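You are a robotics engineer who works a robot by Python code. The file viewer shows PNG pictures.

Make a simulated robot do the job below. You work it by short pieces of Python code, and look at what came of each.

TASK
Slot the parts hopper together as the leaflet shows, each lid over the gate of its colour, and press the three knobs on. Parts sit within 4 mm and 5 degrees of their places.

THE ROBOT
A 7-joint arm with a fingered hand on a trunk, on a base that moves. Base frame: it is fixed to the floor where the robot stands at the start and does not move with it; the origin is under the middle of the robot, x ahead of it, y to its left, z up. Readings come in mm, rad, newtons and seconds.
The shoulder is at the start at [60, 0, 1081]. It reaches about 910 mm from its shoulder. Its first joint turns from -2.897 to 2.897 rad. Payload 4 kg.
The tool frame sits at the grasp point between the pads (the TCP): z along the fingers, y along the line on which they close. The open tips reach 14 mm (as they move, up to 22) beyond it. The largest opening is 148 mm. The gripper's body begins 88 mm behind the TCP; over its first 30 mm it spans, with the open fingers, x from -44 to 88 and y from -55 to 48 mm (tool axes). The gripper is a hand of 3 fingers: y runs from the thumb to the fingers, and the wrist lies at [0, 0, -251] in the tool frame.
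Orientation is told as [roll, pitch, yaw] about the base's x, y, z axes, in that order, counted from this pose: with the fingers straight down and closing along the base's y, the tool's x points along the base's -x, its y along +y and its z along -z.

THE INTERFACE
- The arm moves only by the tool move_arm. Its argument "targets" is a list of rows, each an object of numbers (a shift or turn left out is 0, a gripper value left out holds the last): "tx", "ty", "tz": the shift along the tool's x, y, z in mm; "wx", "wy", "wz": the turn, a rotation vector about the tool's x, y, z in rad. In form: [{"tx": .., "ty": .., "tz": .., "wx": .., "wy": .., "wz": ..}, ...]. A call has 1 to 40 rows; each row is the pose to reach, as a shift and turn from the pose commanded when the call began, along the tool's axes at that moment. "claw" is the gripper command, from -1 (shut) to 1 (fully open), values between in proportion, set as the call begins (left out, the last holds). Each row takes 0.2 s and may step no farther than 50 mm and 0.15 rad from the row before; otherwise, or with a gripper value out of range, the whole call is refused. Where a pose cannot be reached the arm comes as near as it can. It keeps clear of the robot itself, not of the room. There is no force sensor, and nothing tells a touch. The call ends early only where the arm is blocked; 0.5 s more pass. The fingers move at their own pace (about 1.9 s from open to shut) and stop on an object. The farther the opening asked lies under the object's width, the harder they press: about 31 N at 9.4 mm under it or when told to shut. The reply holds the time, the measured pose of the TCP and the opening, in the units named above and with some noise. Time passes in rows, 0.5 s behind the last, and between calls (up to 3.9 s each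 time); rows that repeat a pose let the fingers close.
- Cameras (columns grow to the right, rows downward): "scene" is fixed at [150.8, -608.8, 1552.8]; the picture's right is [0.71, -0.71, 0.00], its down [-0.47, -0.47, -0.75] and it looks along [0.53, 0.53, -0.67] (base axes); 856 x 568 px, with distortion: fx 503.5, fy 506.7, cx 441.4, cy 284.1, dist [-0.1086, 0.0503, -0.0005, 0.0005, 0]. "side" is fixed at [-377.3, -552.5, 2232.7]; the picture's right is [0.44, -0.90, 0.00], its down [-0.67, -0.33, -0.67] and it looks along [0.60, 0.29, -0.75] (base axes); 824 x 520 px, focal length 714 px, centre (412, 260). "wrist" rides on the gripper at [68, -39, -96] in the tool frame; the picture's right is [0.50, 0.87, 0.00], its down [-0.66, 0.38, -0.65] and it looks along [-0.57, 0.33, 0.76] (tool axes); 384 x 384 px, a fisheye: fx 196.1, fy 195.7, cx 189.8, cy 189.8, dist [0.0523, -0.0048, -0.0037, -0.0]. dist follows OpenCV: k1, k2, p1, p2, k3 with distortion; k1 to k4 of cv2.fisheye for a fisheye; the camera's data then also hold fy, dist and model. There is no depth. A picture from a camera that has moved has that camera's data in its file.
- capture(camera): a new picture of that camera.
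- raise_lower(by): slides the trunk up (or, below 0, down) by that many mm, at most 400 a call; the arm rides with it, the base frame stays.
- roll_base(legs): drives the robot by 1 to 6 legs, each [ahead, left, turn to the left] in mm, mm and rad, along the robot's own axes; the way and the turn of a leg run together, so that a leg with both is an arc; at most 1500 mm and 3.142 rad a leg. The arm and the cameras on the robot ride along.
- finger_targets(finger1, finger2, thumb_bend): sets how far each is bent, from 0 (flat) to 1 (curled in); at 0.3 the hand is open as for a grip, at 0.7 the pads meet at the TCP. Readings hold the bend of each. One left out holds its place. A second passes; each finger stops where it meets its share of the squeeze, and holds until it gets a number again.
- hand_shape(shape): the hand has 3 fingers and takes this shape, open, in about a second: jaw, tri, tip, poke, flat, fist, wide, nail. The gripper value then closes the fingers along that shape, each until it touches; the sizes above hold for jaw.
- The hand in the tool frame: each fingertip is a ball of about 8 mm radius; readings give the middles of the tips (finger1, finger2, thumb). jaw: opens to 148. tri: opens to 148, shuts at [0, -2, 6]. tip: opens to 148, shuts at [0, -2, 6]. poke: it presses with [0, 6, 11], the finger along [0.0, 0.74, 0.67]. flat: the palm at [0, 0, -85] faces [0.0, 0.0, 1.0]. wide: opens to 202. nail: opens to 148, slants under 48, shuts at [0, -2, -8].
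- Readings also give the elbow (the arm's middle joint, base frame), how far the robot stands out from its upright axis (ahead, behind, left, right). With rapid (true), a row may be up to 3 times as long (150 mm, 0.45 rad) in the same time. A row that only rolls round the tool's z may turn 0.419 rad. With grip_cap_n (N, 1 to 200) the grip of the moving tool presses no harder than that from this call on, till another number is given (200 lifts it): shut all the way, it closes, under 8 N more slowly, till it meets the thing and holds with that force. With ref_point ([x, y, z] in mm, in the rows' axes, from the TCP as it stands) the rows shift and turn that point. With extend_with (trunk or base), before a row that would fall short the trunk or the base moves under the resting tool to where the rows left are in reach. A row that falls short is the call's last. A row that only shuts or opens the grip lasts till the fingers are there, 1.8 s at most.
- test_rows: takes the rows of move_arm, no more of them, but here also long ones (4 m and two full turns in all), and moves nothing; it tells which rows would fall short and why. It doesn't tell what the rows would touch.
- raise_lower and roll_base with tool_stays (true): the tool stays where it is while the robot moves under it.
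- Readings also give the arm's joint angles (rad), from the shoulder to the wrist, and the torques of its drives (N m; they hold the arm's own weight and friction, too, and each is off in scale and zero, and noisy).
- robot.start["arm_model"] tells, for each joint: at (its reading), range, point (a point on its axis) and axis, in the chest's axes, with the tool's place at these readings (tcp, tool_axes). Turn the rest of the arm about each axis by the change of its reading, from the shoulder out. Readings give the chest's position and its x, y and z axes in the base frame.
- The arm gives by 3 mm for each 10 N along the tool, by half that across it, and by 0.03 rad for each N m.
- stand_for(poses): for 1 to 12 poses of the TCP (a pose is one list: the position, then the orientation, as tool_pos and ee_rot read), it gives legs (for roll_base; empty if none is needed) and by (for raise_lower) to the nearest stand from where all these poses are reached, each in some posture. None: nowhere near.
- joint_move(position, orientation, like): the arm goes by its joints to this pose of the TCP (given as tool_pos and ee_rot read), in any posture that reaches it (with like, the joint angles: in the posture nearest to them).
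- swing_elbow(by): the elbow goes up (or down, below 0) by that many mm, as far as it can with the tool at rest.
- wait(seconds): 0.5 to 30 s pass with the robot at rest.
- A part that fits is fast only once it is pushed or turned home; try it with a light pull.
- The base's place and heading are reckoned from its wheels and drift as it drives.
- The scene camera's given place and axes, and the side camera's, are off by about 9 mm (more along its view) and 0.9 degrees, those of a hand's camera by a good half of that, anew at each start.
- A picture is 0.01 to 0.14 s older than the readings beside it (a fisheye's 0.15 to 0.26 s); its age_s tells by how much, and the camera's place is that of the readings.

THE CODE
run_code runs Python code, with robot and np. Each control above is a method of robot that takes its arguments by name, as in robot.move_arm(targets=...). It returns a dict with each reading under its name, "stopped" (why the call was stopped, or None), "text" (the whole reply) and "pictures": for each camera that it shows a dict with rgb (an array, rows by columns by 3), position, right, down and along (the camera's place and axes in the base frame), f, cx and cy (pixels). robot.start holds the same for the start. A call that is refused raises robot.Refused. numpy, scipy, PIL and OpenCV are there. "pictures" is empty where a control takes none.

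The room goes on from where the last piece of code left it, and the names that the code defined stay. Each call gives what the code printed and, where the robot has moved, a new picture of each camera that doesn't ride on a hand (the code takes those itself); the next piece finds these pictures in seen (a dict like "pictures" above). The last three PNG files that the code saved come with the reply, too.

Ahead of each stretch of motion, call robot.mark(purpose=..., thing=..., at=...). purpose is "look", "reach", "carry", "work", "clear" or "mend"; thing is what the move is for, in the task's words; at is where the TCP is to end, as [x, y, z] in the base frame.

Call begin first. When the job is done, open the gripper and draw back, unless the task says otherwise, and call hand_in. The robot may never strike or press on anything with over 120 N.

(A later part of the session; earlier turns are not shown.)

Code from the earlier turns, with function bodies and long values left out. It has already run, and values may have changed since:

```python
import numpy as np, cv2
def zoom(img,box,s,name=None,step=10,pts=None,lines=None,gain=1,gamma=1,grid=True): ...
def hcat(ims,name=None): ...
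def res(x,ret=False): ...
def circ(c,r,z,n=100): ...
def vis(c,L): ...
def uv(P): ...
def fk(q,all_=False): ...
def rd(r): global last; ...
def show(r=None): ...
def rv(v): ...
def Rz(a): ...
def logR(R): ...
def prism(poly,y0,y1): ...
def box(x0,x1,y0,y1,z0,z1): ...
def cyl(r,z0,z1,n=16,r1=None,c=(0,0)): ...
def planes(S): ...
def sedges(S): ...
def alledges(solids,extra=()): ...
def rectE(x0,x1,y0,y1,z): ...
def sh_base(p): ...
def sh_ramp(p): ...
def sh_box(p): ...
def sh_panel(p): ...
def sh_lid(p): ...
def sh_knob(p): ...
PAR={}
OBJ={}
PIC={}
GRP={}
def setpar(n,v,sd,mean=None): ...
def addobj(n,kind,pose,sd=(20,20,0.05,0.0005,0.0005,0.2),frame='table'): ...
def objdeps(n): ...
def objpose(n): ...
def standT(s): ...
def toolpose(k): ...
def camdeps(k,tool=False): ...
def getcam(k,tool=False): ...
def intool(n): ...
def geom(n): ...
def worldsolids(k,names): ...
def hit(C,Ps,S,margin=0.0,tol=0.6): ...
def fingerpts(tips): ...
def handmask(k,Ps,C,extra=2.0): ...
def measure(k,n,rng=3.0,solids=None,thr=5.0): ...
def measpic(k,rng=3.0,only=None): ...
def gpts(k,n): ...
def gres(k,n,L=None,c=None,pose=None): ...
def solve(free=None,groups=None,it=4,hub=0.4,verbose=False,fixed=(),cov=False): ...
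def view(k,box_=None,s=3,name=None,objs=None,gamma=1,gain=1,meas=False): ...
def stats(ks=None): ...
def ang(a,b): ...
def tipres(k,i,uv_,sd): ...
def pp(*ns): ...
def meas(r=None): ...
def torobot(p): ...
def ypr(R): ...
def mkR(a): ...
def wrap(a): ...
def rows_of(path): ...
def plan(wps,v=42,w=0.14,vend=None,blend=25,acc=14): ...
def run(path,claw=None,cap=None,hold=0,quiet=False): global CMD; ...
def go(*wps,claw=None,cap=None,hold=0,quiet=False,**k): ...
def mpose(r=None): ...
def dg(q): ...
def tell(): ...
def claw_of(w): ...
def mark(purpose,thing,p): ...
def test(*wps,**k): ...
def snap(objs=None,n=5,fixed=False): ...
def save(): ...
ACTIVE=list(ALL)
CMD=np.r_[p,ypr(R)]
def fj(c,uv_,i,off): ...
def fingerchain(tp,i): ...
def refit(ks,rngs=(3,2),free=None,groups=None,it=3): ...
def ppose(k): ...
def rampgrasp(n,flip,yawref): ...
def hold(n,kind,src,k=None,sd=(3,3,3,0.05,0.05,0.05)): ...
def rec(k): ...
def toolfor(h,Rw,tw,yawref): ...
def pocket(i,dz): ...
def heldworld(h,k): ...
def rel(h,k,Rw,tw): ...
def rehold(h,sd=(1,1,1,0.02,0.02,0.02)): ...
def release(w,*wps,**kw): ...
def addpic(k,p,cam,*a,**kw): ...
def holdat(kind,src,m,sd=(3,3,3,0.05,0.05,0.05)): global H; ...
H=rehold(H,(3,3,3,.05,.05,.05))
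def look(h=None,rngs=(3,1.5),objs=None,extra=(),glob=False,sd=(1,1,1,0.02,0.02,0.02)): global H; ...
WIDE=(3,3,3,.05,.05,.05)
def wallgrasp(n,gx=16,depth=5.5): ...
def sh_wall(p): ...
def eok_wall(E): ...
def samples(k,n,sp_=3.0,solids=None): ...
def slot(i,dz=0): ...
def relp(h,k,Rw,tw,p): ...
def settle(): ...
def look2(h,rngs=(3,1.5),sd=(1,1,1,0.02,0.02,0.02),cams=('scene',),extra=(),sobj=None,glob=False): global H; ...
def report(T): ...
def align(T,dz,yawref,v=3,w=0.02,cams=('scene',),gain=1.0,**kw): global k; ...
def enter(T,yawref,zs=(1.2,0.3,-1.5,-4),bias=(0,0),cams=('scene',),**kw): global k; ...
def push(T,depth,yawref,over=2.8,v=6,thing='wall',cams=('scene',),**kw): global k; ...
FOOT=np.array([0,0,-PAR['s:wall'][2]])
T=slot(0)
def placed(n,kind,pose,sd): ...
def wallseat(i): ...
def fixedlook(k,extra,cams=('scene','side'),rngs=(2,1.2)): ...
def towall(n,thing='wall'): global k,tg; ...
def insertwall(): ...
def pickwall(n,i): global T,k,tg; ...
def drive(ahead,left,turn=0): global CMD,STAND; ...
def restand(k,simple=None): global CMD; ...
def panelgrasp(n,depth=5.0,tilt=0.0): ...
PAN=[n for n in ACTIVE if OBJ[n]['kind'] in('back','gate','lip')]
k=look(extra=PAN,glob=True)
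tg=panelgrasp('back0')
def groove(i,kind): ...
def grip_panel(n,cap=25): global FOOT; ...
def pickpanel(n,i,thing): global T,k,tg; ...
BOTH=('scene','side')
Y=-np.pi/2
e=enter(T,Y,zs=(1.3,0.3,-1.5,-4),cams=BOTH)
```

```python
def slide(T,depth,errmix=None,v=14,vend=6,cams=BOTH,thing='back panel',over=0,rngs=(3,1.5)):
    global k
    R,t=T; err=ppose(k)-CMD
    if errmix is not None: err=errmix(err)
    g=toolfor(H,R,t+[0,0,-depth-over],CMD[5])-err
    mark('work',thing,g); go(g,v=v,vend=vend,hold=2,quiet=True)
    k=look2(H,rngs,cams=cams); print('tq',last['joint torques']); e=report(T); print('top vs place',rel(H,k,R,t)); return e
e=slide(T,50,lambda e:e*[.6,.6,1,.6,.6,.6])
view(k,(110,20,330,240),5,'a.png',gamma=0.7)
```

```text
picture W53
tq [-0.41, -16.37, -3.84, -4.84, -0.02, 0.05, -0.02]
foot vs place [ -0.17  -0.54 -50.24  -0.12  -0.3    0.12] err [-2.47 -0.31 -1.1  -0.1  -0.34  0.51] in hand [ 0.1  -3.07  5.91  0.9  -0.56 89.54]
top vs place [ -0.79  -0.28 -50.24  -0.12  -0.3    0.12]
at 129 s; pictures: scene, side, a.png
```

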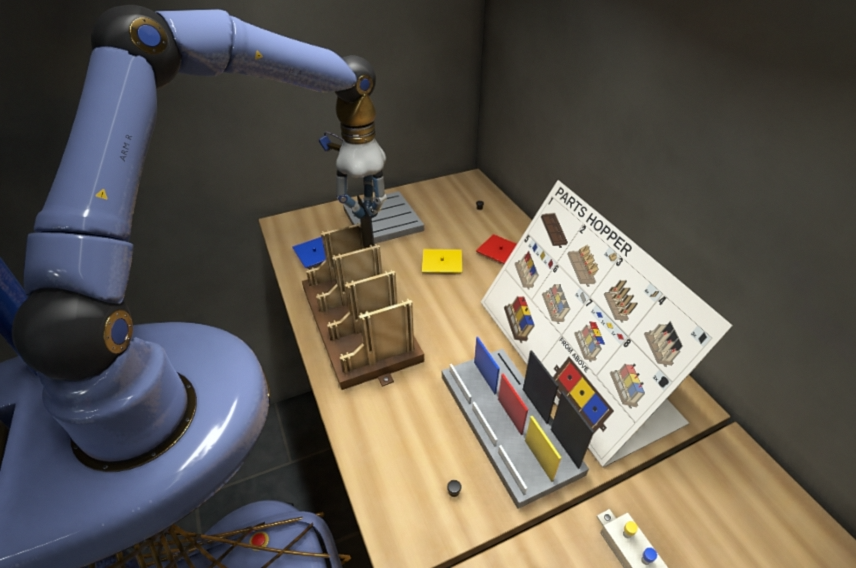

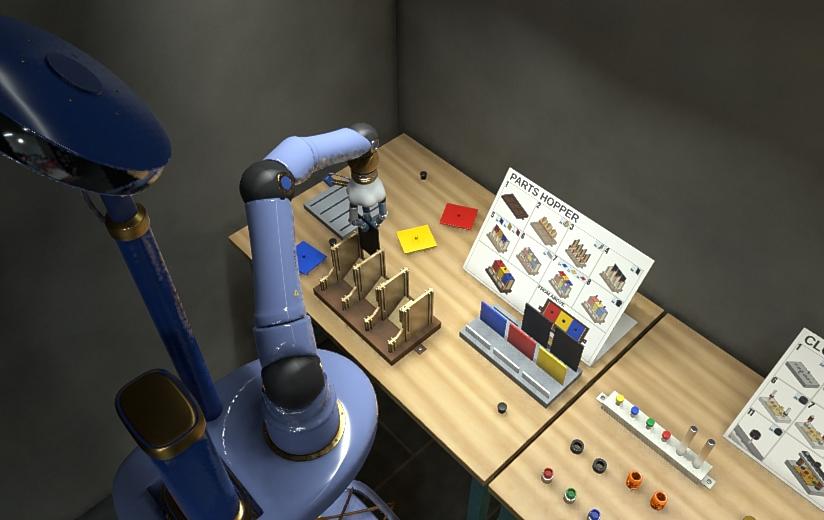

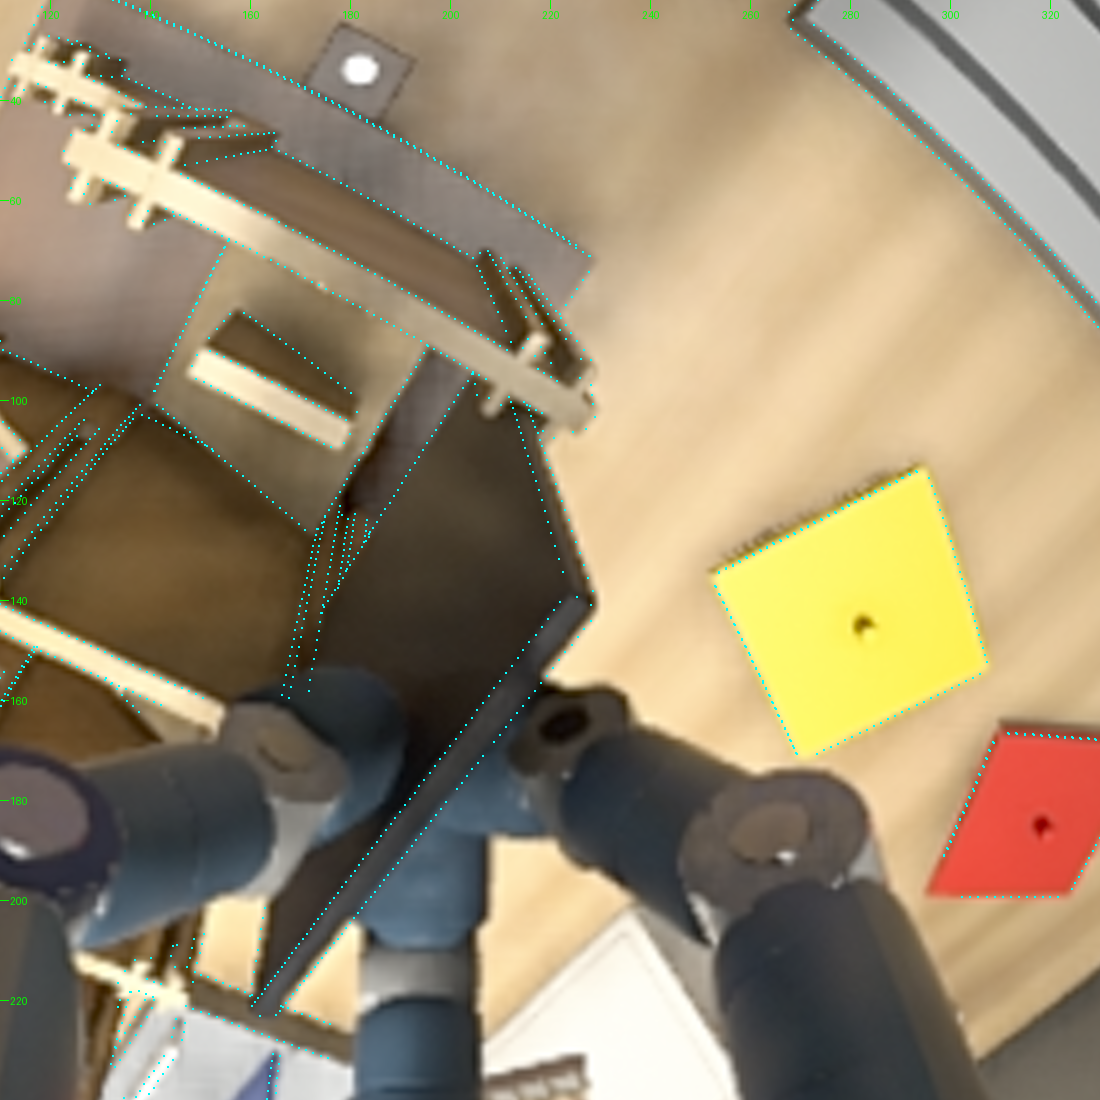

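```python
e=slide(T,122.5,lambda e:e*[.85,.85,1,.7,.7,.7],vend=2.5,over=2)
view(k,(110,20,330,240),5,'a.png',gamma=0.7)
```

```text
picture W54
tq [-0.14, -14.47, -2.83, -3.16, 0.06, -0.12, -0.03]
foot vs place [  -0.71   -4.09 -121.41   -2.09    0.41   -0.58] err [-1.67 -0.56  1.24 -0.01 -0.06  0.45] in hand [-0.61 -3.26  6.58 -1.24 -0.33 88.86]
top vs place [   0.18    0.32 -121.49   -2.09    0.41   -0.58]
at 131 s; pictures: scene, side, a.png
```

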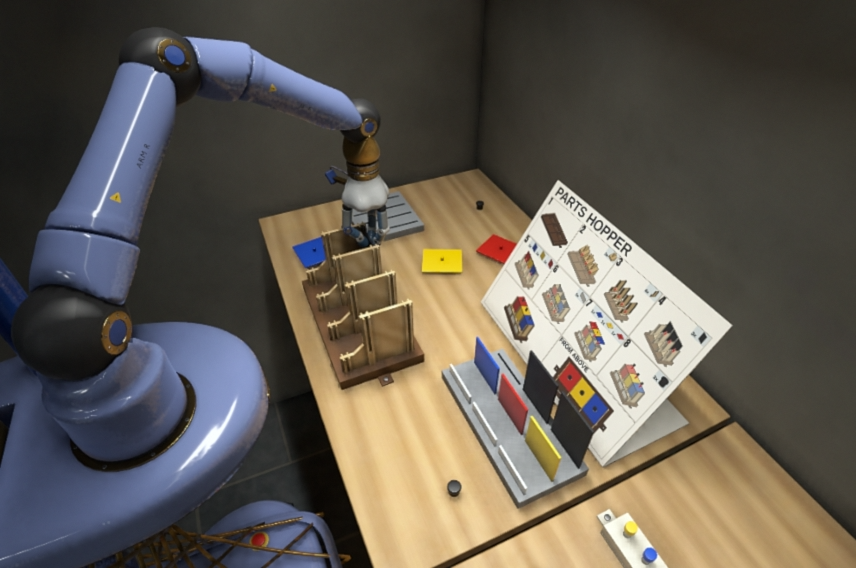

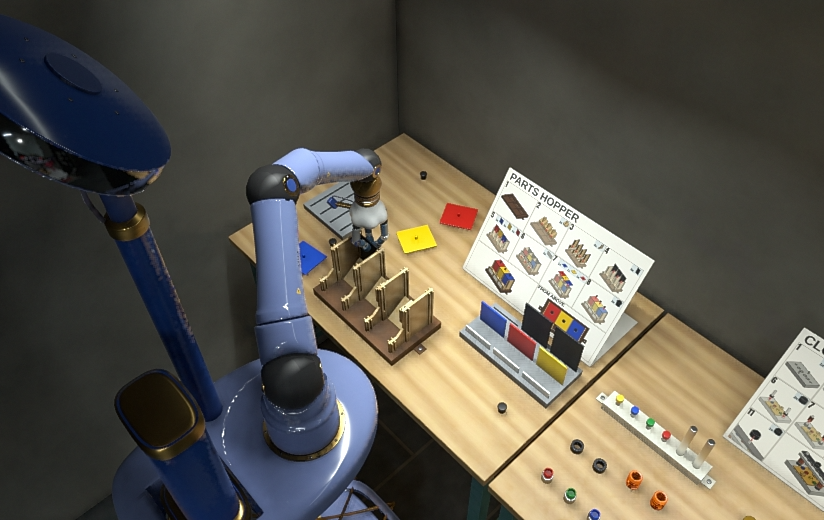

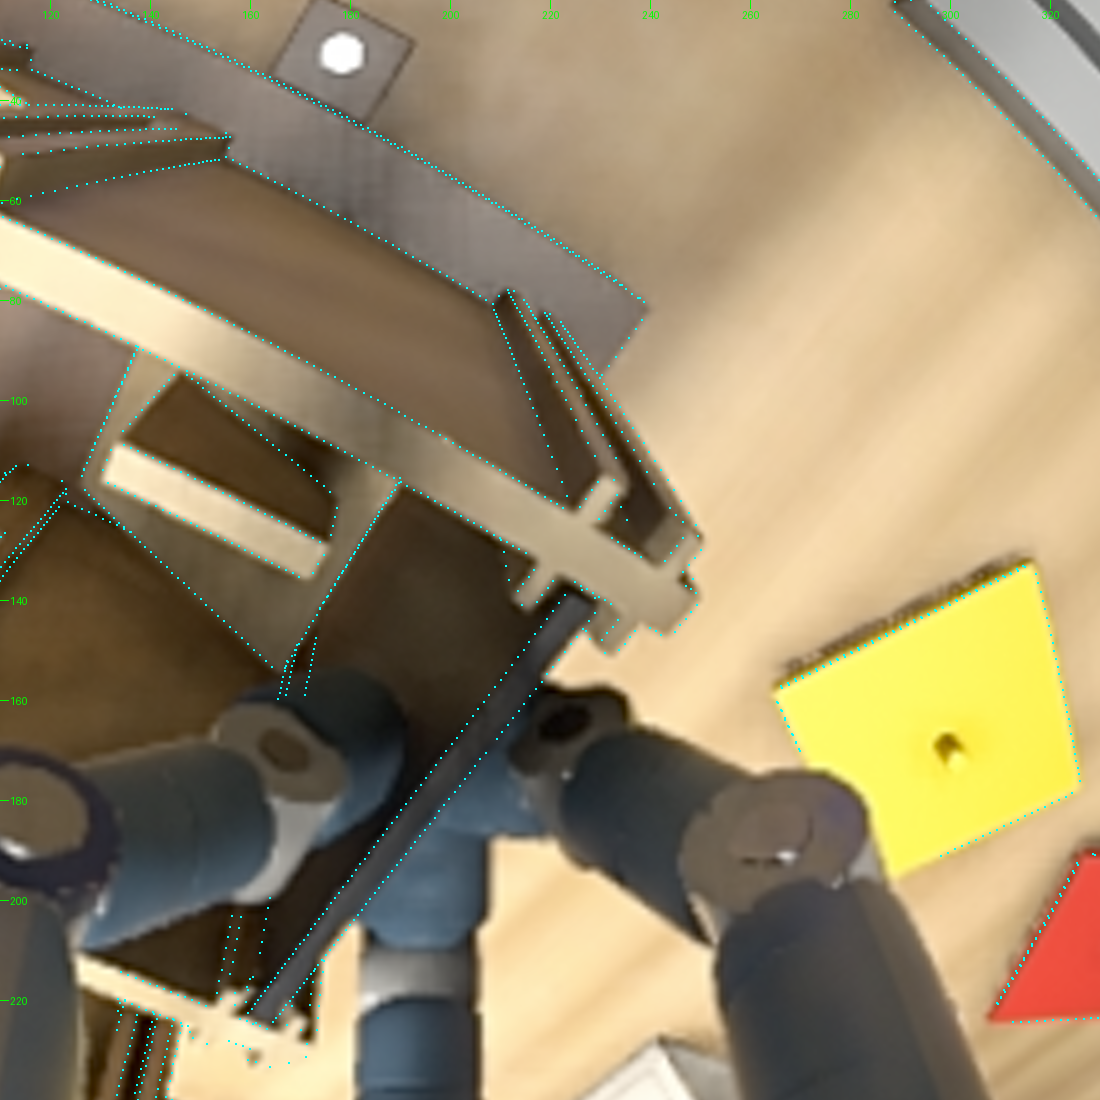

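```python
TIGHT=(0.5,0.5,1,0.003,0.003,0.005)
def panelseat(n,i,kind,depth):
    R,t=groove(i,kind); Rb,tb=objpose('base'); p=Rb.T@(t+[0,0,-depth]-tb)
    placed(n,kind,[*p,0,0,ypr(Rb.T@R)[2]],(0.5,0.8,1.5,0.003,0.003,0.01))
def topanel(n,thing,prev,tilt=0.0,extra=()):
    global k,tg
    tg=panelgrasp(n,tilt=tilt); mark('clear',prev,CMD+[0,0,35,0,0,0])
    zt_=max(985,CMD[2]+42)
    up=CMD.copy(); up[2]=zt_; a=np.r_[tg[0]-10,min(tg[1]+60,25),zt_,tg[3:]]
    wps=[up,a,tg+[0,0,55,0,0,0],tg+[0,0,27,0,0,0]]
    release(25,*wps,blend=(14,40,14),vend=5,hold=2)
    mark('reach',thing,tg)
    k=look(extra=[n]); tg=panelgrasp(n,tilt=tilt); print('target',dg(tg),'at',dg(ppose(k)),'err',dg(ppose(k)-CMD)); stats([k]); pp('o:'+n)
def slide(T,depth,errmix=None,v=14,vend=6,cams=BOTH,thing='back panel',over=0,rngs=(3,1.5),sd=TIGHT):
    global k
    R,t=T; err=ppose(k)-CMD
    if errmix is not None: err=errmix(err)
    g=toolfor(H,R,t+[0,0,-depth-over],CMD[5])-err
    mark('work',thing,g); go(g,v=v,vend=vend,hold=2,quiet=True)
    k=look2(H,rngs,cams=cams,sd=sd); print('tq',last['joint torques']); e=report(T); print('top vs place',rel(H,k,R,t)); return e
panelseat('B2',2,'back',122)
topanel('back1','back panel','back panel')
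view(k,(110,20,330,240),5,'a.png',gamma=0.7); save()
```

```text
t 135.1 pose [ 731.21 -127.64  938.89    0.17   -0.23  -89.53] err [ 0.74 -1.28 -3.27  0.17 -0.23  0.62] w 25.4
   tips [[17.8, 10.1, 5.4], [-16.5, 10.6, 5.0], [0.2, -20.1, 6.0]] q [-0.15, 1.04, -0.672, 1.15, 0.635, 1.147, -0.539] tq [-0.28, -19.11, -4.02, -4.59, -0.05, -0.08, 0.02] cz 1150.3
picture W55
target [ 730.64 -126.24  915.7     0.     -0.    -90.19] at [ 731.38 -127.41  938.57    0.25   -0.14  -89.55] err [ 0.91 -1.05 -3.58  0.25 -0.14  0.59]
W55 rackP:96/96/0.09 gateB:42/42/0.18 lip0:22/22/0.34 back1:82/87/0.35 gateR:72/73/0.24 lip1:52/52/0.16 back2:57/59/0.16 gateY:9/9/0.21 lip2:36/36/0.17 k3:35/35/0.13
o:back1 [ 50.13   0.04 125.18   0.07   0.2   -0.09]
at 135 s; pictures: scene, side, a.png
```

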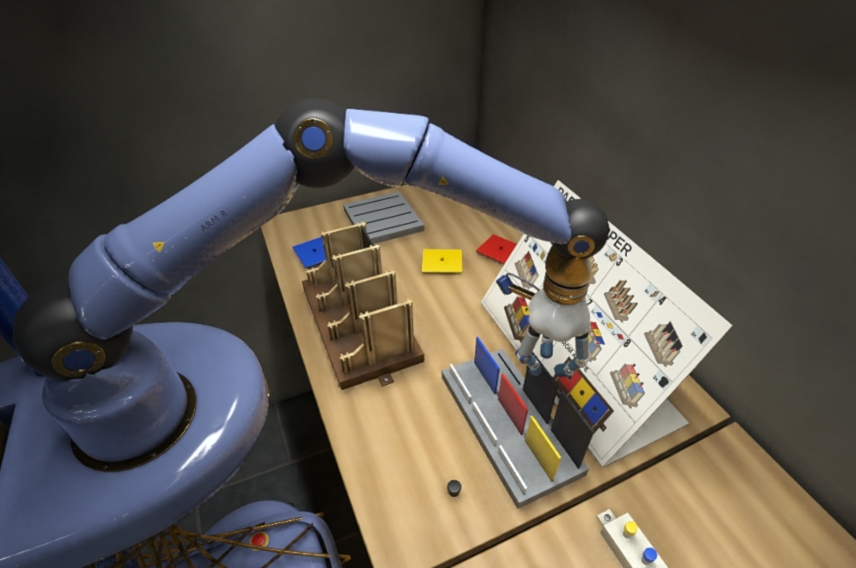

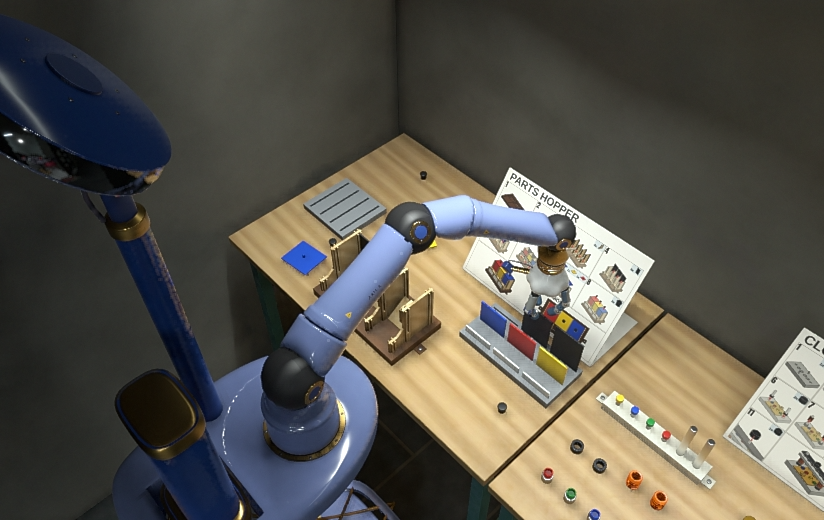

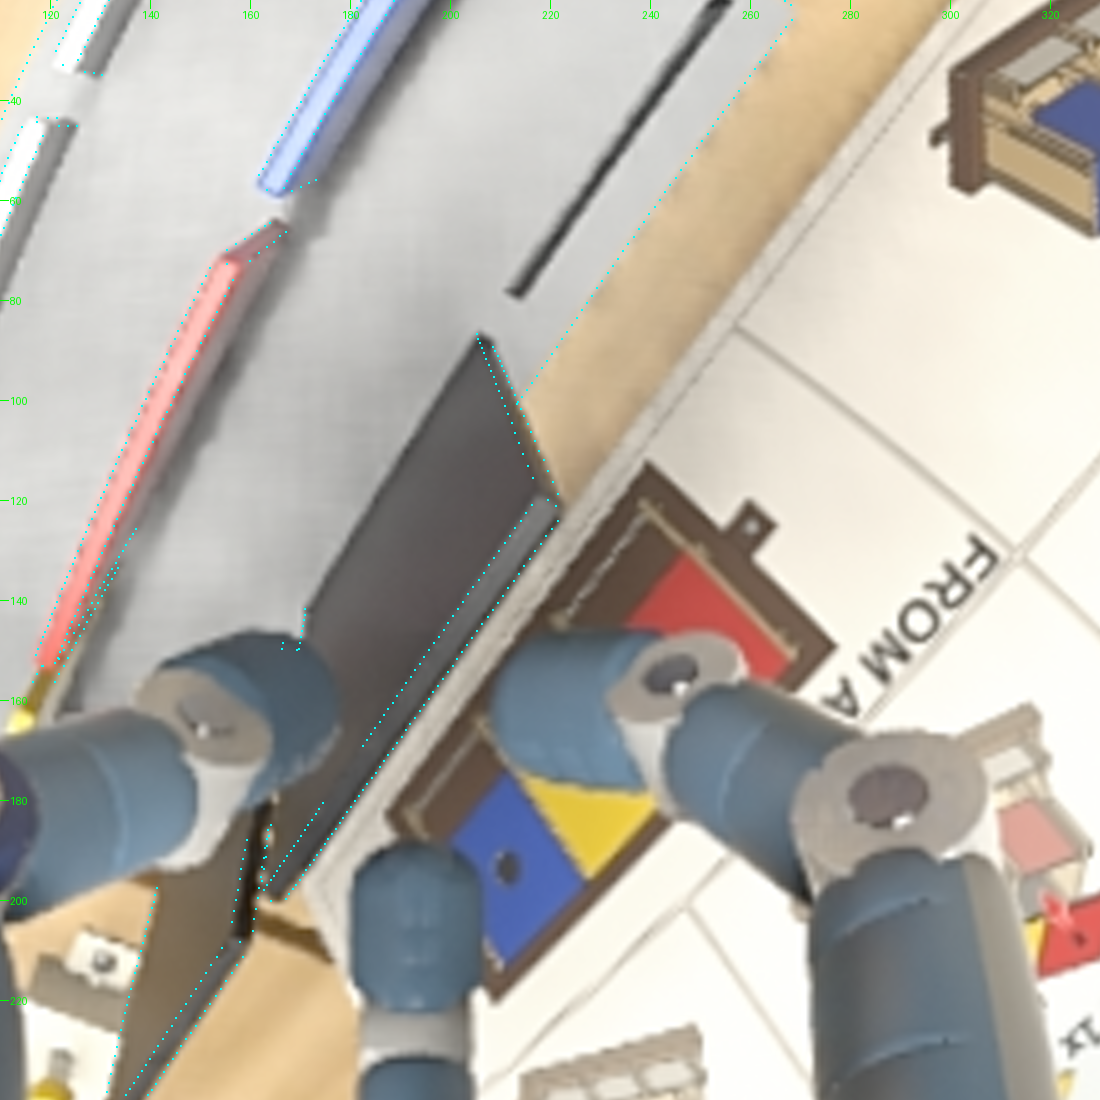

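```python
MIX=np.array([.6,.6,.8,.5,.5,.8])
def grip_panel(n,cap=25):
    global FOOT
    err=(ppose(k)-CMD)*MIX
    go(tg-err+[0,0,15,0,0,0],tg-err,v=12,blend=6,quiet=True)
    off=mpose()-tg; print('off by reading',dg(off))
    assert abs(off[0])<2.8,'not closing'
    run([CMD.copy()],claw=-1,cap=cap)
    kind=OBJ[n]['kind']; holdat(kind,n,tg); PAR['o:'+H][1:3]+=[0.3,1.3]; FOOT=np.array([0,0,-PAR['s:'+kind][2]])
pickpanel('back1',1,'back panel'); pp('o:A1','o:A2')
view(k,(110,20,330,240),5,'a.png',gamma=0.7)
```

```text
off by reading [ 0.83  1.04  0.98  0.06 -0.23  0.15]
t 137.4 pose [ 731.44 -125.11  917.09    0.06   -0.23  -90.04] err [ 1.34  0.5  -1.49  0.18 -0.3   0.62] w 3.5
   tips [[6.6, 4.4, 7.4], [-7.7, 5.0, 7.1], [0.0, -13.8, 5.5]] q [-0.148, 1.072, -0.656, 1.159, 0.646, 1.107, -0.534] tq [0.17, -18.26, -3.81, -4.63, -0.02, -0.1, -0.03] cz 1150.3
t 141.3 pose [ 579.15  210.45 1061.47    0.06   -0.35  -89.58] err [-1.79  1.21 -1.71  0.13 -0.17  0.43] w 4.1
   tips [[3.4, 4.1, 5.9], [-4.7, 3.4, 5.0], [-0.4, -9.6, 4.8]] q [-1.042, 0.569, -0.78, 1.621, 0.433, 1.126, 0.138] tq [0.28, -13.21, -3.0, -5.28, 0.03, -0.09, -0.06] cz 1150.4
picture W56
W56 base:132/135/0.14 rackW:50/50/0.17 rackP:16/16/0.26 gateB:13/13/0.46 lip0:6/6/0.12 gateR:23/24/0.64 lip1:13/13/0.31 back2:33/33/0.42 gateY:22/23/0.34 lip2:4/4/0.68 lidY:74/74/0.12 lidR:55/55/0.38 R2:75/78/0.27 R0:32/32/0.18 R1:59/59/0.08 A0:113/116/0.25 A1:160/163/0.22 A2:119/120/0.19 A3:58/59/0.22 B2:61/62/0.19 h47:125/135/0.23
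S56 A1:187/193/0.21 A2:176/178/0.23 h47:50/67/0.17
D56 A1:138/139/0.17 A2:141/141/0.23 h47:47/48/0.35
foot vs place [-1.51 -0.41  6.3  -0.6  -0.58 -0.95] err [-2.42  0.72 -0.88  0.13 -0.18  0.39] in hand [-0.21 -3.38  6.49 -0.61 -0.27 88.66]
o:A1 [  0.63 -42.92 145.87  -0.08   0.03  -0.03]
o:A2 [  0.48  43.13 145.97  -0.06   0.04  -0.03]
at 141 s; pictures: scene, side, a.png
```

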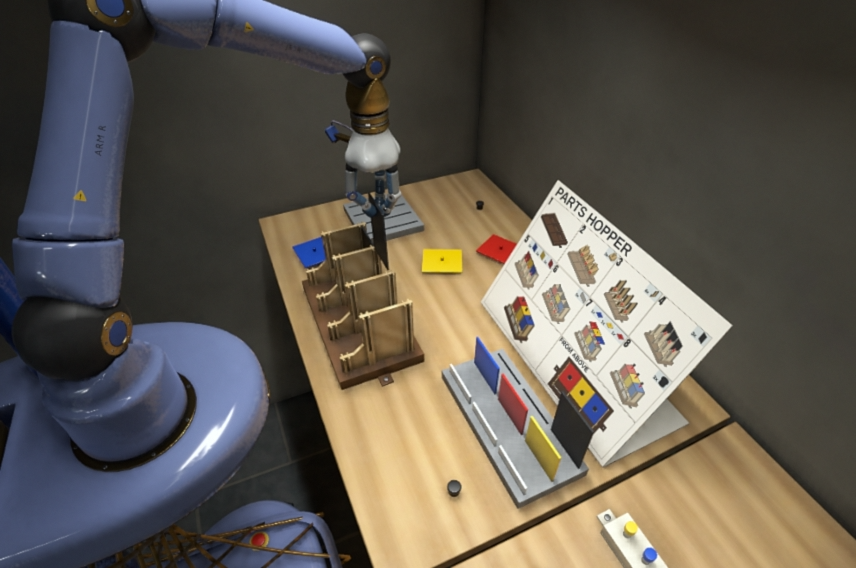

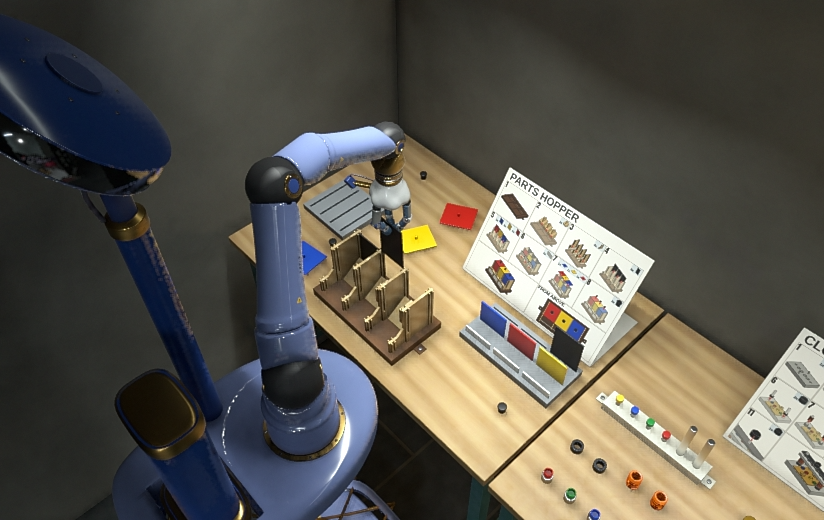

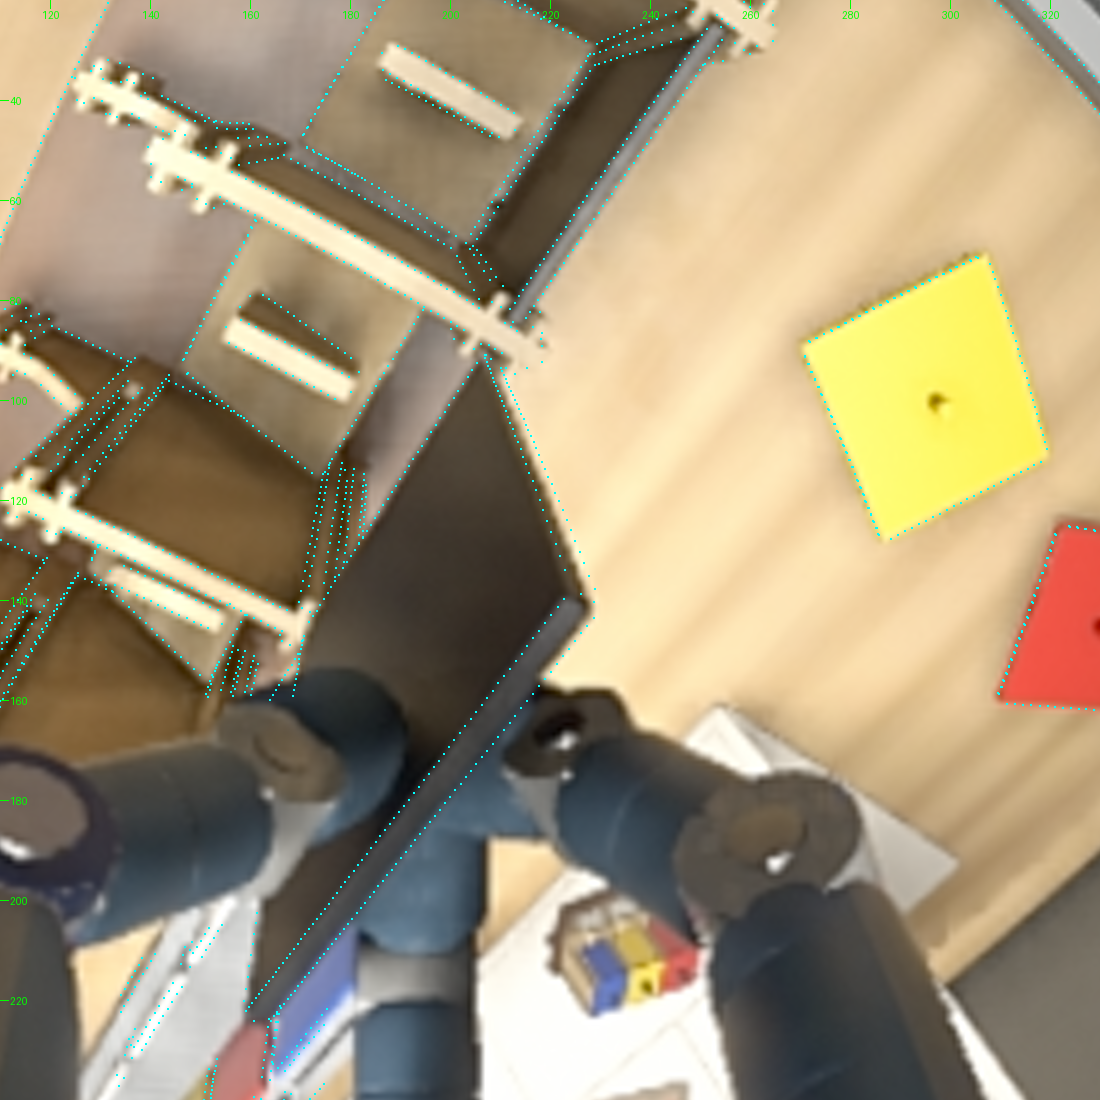

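```python
_samples2=samples
def samples(k,n,sp_=3.0,solids=None):
    q=_samples2(k,n,sp_,solids)
    if q is None or OBJ[n]['kind'] not in('back','gate','lip'): return q
    I,T_,uv_,tg_=q; S=geom(n)[0][0]; ei,ef=sedges(S); N,D=planes(S); R,t=objpose(n)
    c=getcam(k,intool(n)); fr=(N@((c.C-t)@R)-D)>0; E=S[0][ei]
    inner=fr[ef].all(1)&(np.abs(E[:,0,2]-E[:,1,2])>10)
    if PIC[k]['cam']!='wrist' and OBJ[n]['kind']=='back': inner=fr[ef].all(1)
    ok=~inner[I]; return I[ok],T_[ok],uv_[ok],tg_[ok]
ks=[k,'S'+k[1:],'D'+k[1:]]
for rng in (3,2,1.5):
    for kk in ks: measpic(kk,rng,only=[H])
    solve(['o:'+H,'p:'+k],[g for g in GRP if g[0] in ks],it=3)
report(T); stats(ks)
hcat([view(k,(160,60,240,170),7,gamma=0.7,objs=[H]),view('D'+k[1:],(365,205,425,280),10,objs=[H],gamma=0.7)],'a.png')
```

```text
foot vs place [-1.56 -2.27  5.99 -1.37 -0.59 -0.85] err [-2.54  0.75 -0.9   0.12 -0.21  0.38] in hand [ 0.07 -3.34  6.17 -1.37 -0.26 88.77]
W56 base:132/135/0.14 rackW:50/50/0.16 rackP:16/16/0.28 gateB:13/13/0.46 lip0:6/6/0.13 gateR:23/24/0.63 lip1:13/13/0.32 back2:33/33/0.43 gateY:22/23/0.35 lip2:4/4/0.67 lidY:74/74/0.12 lidR:55/55/0.38 R2:75/78/0.27 R0:32/32/0.17 R1:59/59/0.09 A0:113/116/0.25 A1:160/163/0.20 A2:119/120/0.19 A3:58/59/0.23 B2:61/62/0.17 h47:118/119/0.20
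S56 A1:187/193/0.21 A2:176/178/0.23 h47:38/42/0.15
D56 A1:138/139/0.17 A2:141/141/0.23 h47:31/31/0.24
at 141 s; pictures: a.png
```

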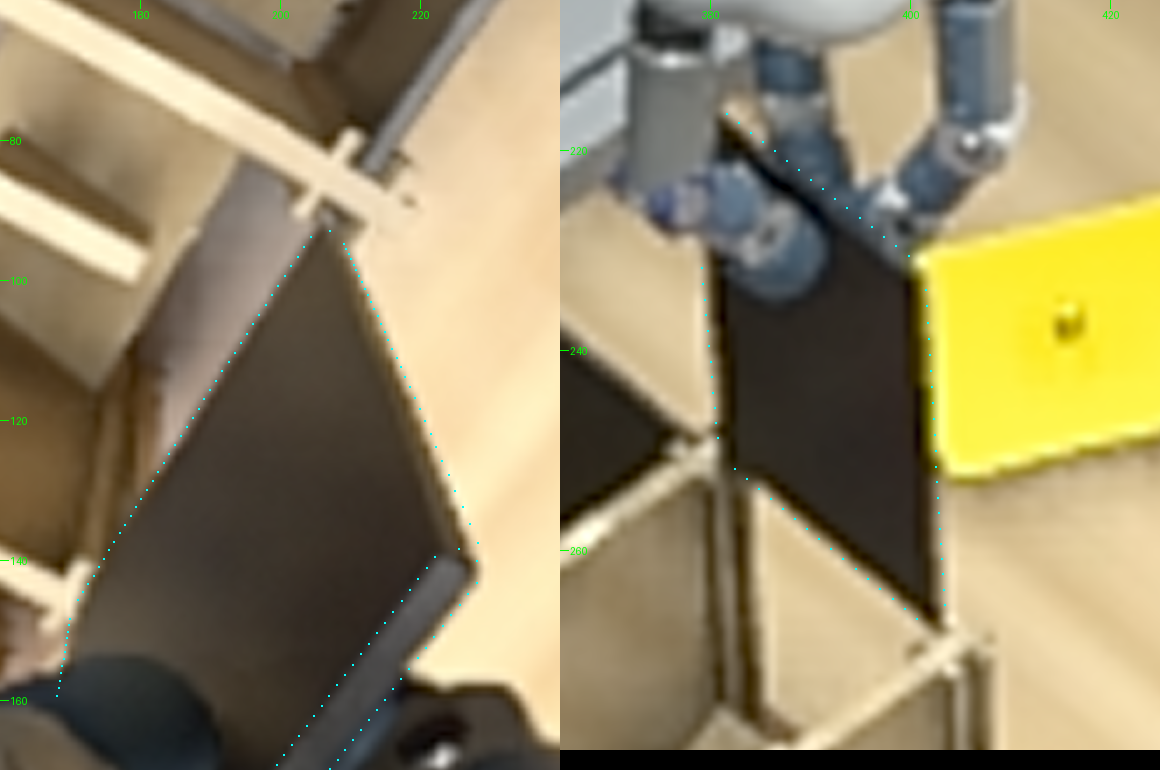

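```python
def enterpanel():
    e=align(T,2.2,Y,cams=BOTH)
    if abs(e[1])>1.2 or abs(e[0])>1.6: e=align(T,1.6,Y,cams=BOTH)
    return enter(T,Y,zs=(1.3,0.3,-1.5,-4),cams=BOTH)
e=enterpanel()
hcat([view(k,(160,60,240,170),7,gamma=0.7),zoom(PIC[k]['c0'].imgf,(160,60,240,170),7,gamma=0.7)],'a.png')
```

```text
picture W57
foot vs place [ 0.52 -0.14  1.68  0.48  0.22  0.05] err [-1.63  0.44 -1.23  0.    0.01  0.37] in hand [ 0.93 -3.3   5.98 -0.78 -0.26 88.84]
picture W58
tq [0.07, -13.81, -3.16, -5.48, -0.01, -0.04, -0.01]
foot vs place [-0.07  0.76 -3.54  0.31 -0.2  -0.01] err [-2.05  0.6  -0.96  0.26 -0.18  0.42] in hand [ 0.96 -3.36  6.19 -0.72 -0.26 88.77]
at 144 s; pictures: scene, side, a.png
```

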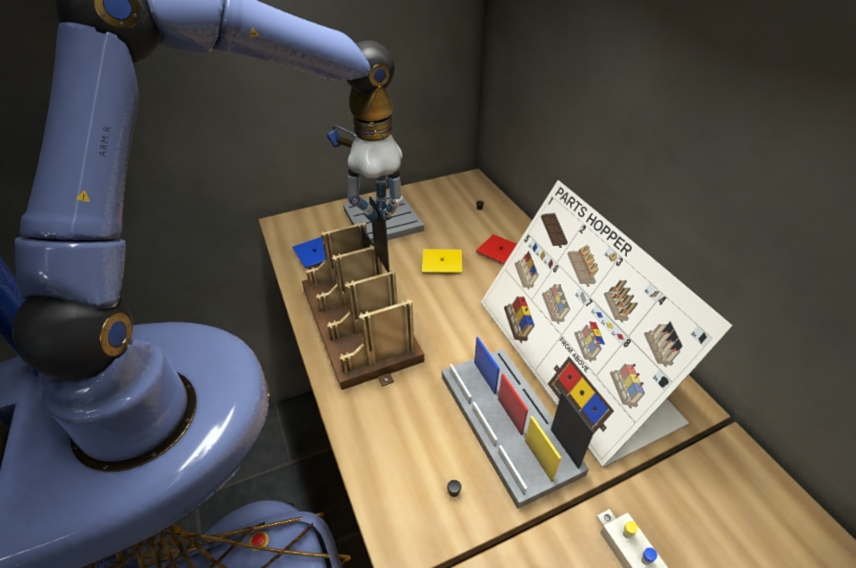

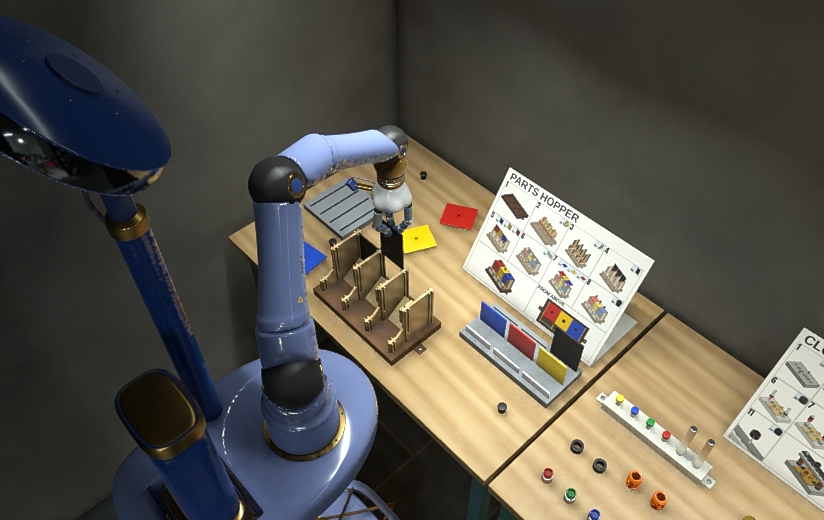

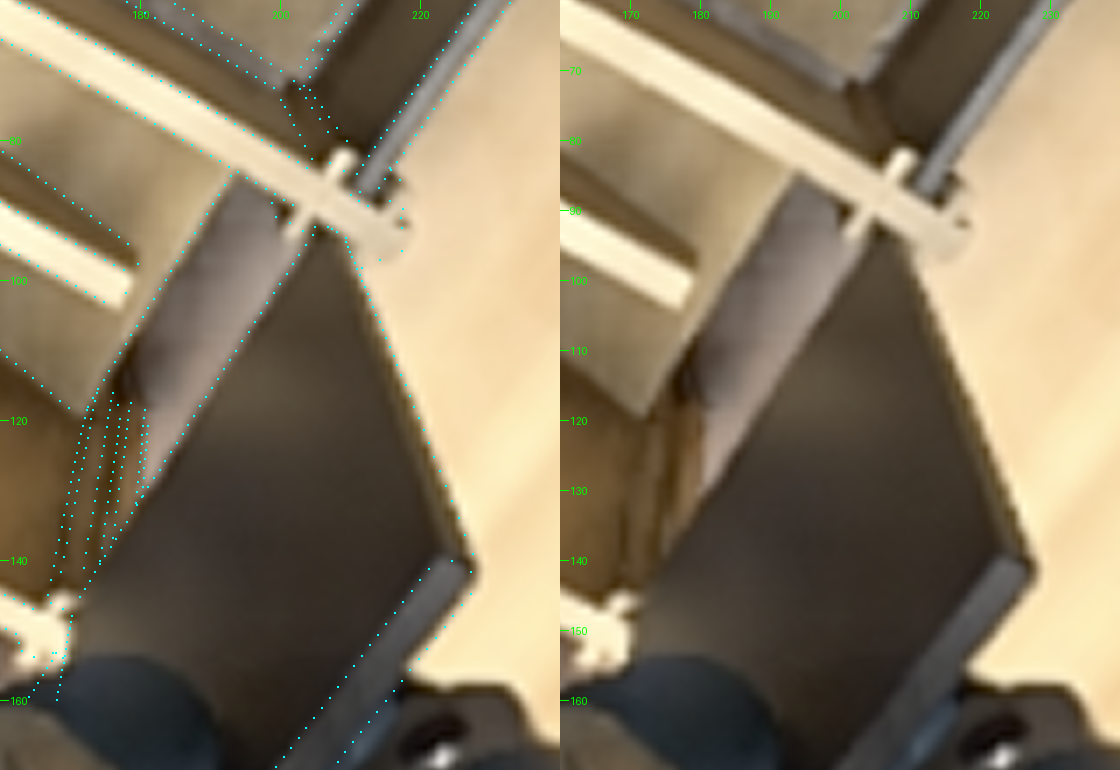

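```python
e=slide(T,122.5,lambda e:e*[.85,.85,1,.7,.7,.7],vend=2.5,over=1.5)
view(k,(110,20,330,240),5,'a.png',gamma=0.7)
if e[2]<-120.5:
    panelseat('B1',1,'back',122)
    topanel('back2','back panel','back panel')
    view(k,(110,20,330,240),5,'b.png',gamma=0.7); save()
```

```text
picture W59
tq [0.64, -12.27, -2.3, -3.06, -0.08, 0.14, -0.05]
foot vs place [  -0.07   -0.94 -122.17   -0.13   -0.13   -0.06] err [-2.41 -0.22  1.12  0.06 -0.09  0.23] in hand [ 0.83 -2.96  5.92 -0.73 -0.44 88.78]
top vs place [  -0.35   -0.66 -122.17   -0.13   -0.13   -0.06]
t 151.0 pose [ 732.82 -214.22  940.79    0.23    0.11  -89.53] err [ 2.58  1.74 -1.43  0.23  0.11  0.45] w 24.7
   tips [[18.3, 9.9, 5.8], [-17.5, 10.3, 5.7], [-0.7, -19.9, 6.1]] q [0.059, 1.112, -0.625, 0.962, 0.593, 1.225, -0.611] tq [-0.15, -19.54, -3.42, -5.05, -0.04, -0.03, 0.02] cz 1150.7
picture W60
target [ 730.25 -215.83  915.49    0.     -0.    -89.96] at [ 732.36 -215.27  939.56    0.24    0.16  -89.55] err [ 2.11  0.69 -2.66  0.24  0.16  0.42]
W60 rackP:97/98/0.09 gateR:43/43/0.16 lip1:24/24/0.30 back2:71/73/0.28 gateY:69/70/0.23 lip2:49/49/0.19 k3:34/34/0.16
o:back2 [ 49.89 -89.57 125.03   0.03   0.24   0.15]
at 151 s; pictures: scene, side, a.png, b.png
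```

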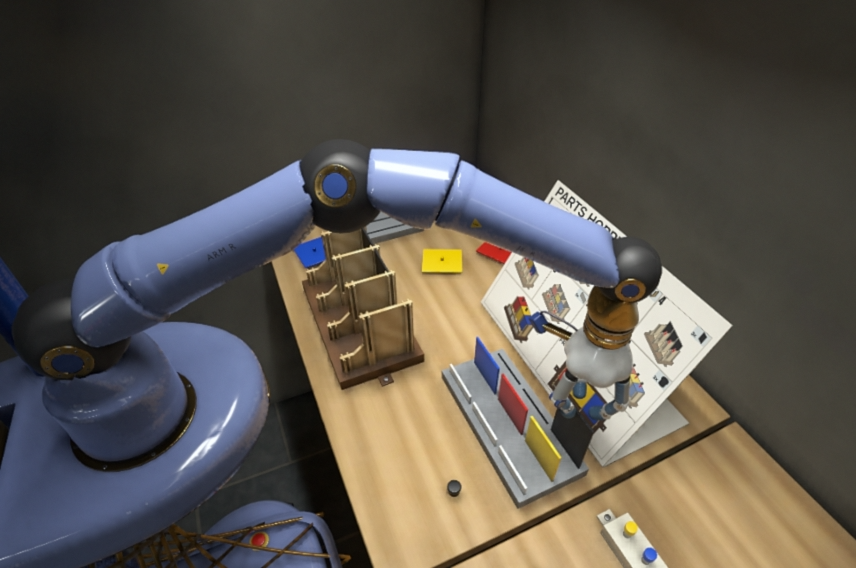

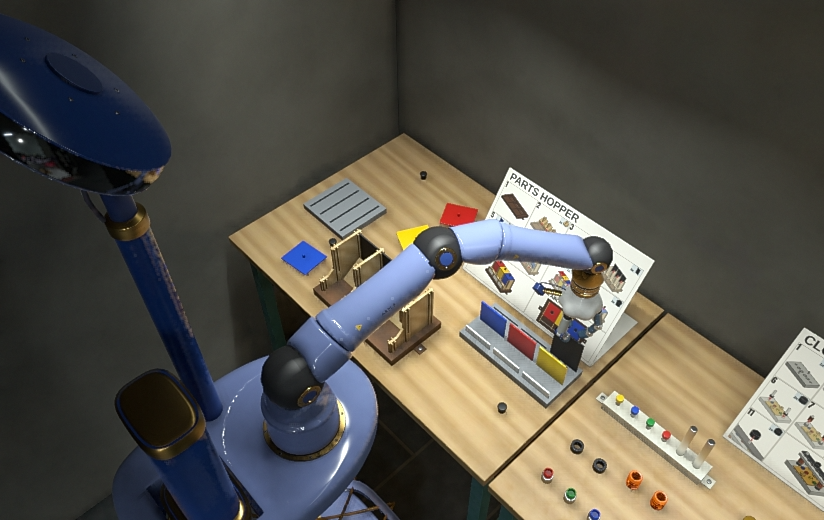

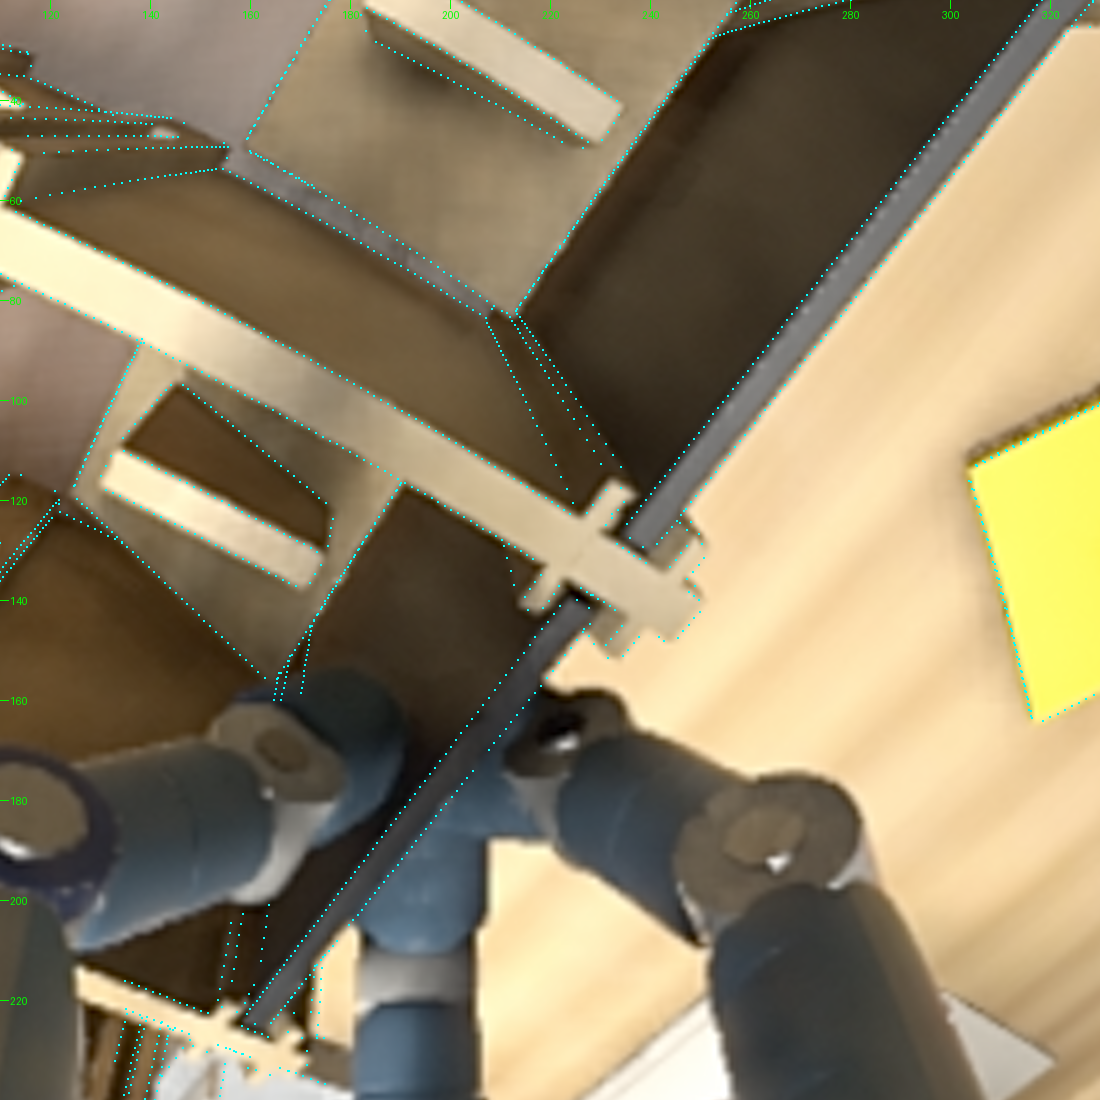

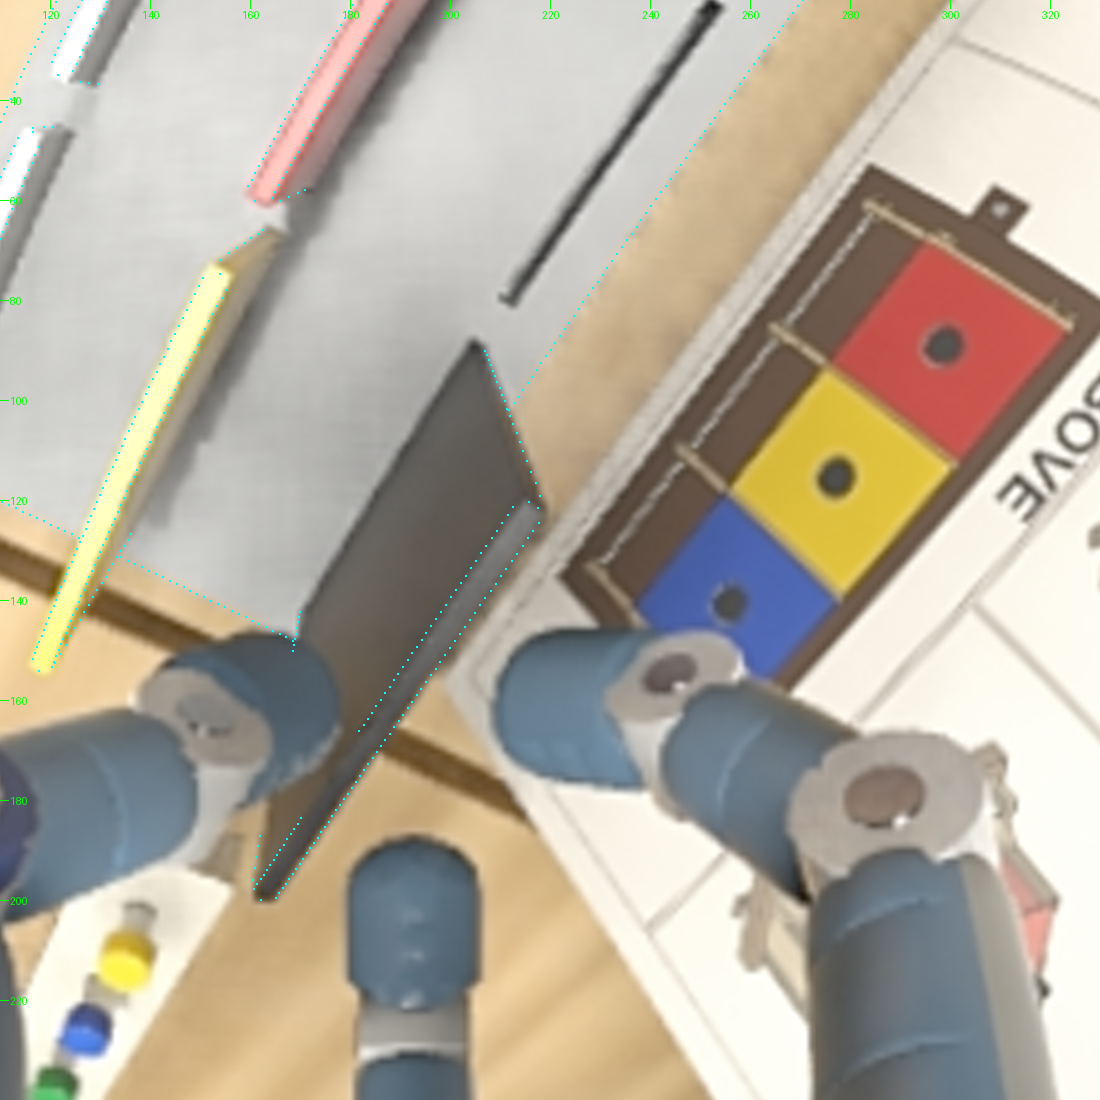

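```python
CMD=CMD+np.r_[1.5,0.3,-2.3,np.radians([0.15,-0.05,0.40])]
pickpanel('back2',0,'back panel'); pp('o:A0','o:A1')
view(k,(110,20,330,240),5,'a.png',gamma=0.7)
```

```text
off by reading [-0.22  0.78  0.9  -0.   -0.52 -0.2 ]
t 153.3 pose [ 729.93 -214.77  916.49   -0.     -0.52  -90.16] err [ 0.05  1.3   0.71  0.04 -0.41 -0.18] w 2.8
   tips [[6.5, 4.5, 6.1], [-5.9, 4.8, 5.6], [0.3, -10.8, 6.0]] q [0.038, 1.143, -0.654, 1.007, 0.649, 1.164, -0.639] tq [0.14, -19.34, -3.65, -5.03, -0.01, -0.02, 0.0] cz 1153.4
t 157.1 pose [ 578.51  125.92 1062.97    0.05   -0.46  -90.56] err [-1.85  2.64 -0.12  0.08 -0.25  0.24] w 2.2
   tips [[5.3, 5.1, 5.4], [-4.8, 5.4, 4.6], [-0.1, -8.9, 5.1]] q [-0.918, 0.468, -0.782, 1.756, 0.37, 1.063, 0.012] tq [0.28, -12.17, -2.69, -5.32, 0.0, -0.05, -0.06] cz 1150.2
picture W61
W61 base:120/123/0.18 rackP:21/22/0.23 gateR:14/14/0.58 lip1:7/7/0.15 gateY:18/20/0.40 lip2:12/12/0.39 lidY:74/74/0.10 lidR:56/56/0.32 R0:59/59/0.09 R1:73/78/0.24 A0:164/172/0.27 A1:118/120/0.13 A2:52/54/0.12 B2:12/12/0.55 B1:59/61/0.22 h52:116/120/0.28
S61 A0:234/236/0.19 A1:183/191/0.25 h52:44/45/0.21
D61 A0:147/147/0.16 A1:139/139/0.25 h52:31/31/0.32
foot vs place [ 2.41  0.93  7.58 -0.23 -1.08  0.15] err [-0.75  1.75  0.28 -0.01 -0.22  0.12] in hand [ 0.32 -2.2   6.66 -0.15 -0.68 90.05]
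o:A0 [  -0.31 -128.69  145.85   -0.11   -0.01   -0.11]
o:A1 [  0.59 -42.88 145.98  -0.11   0.    -0.03]
at 157 s; pictures: scene, side, a.png
```

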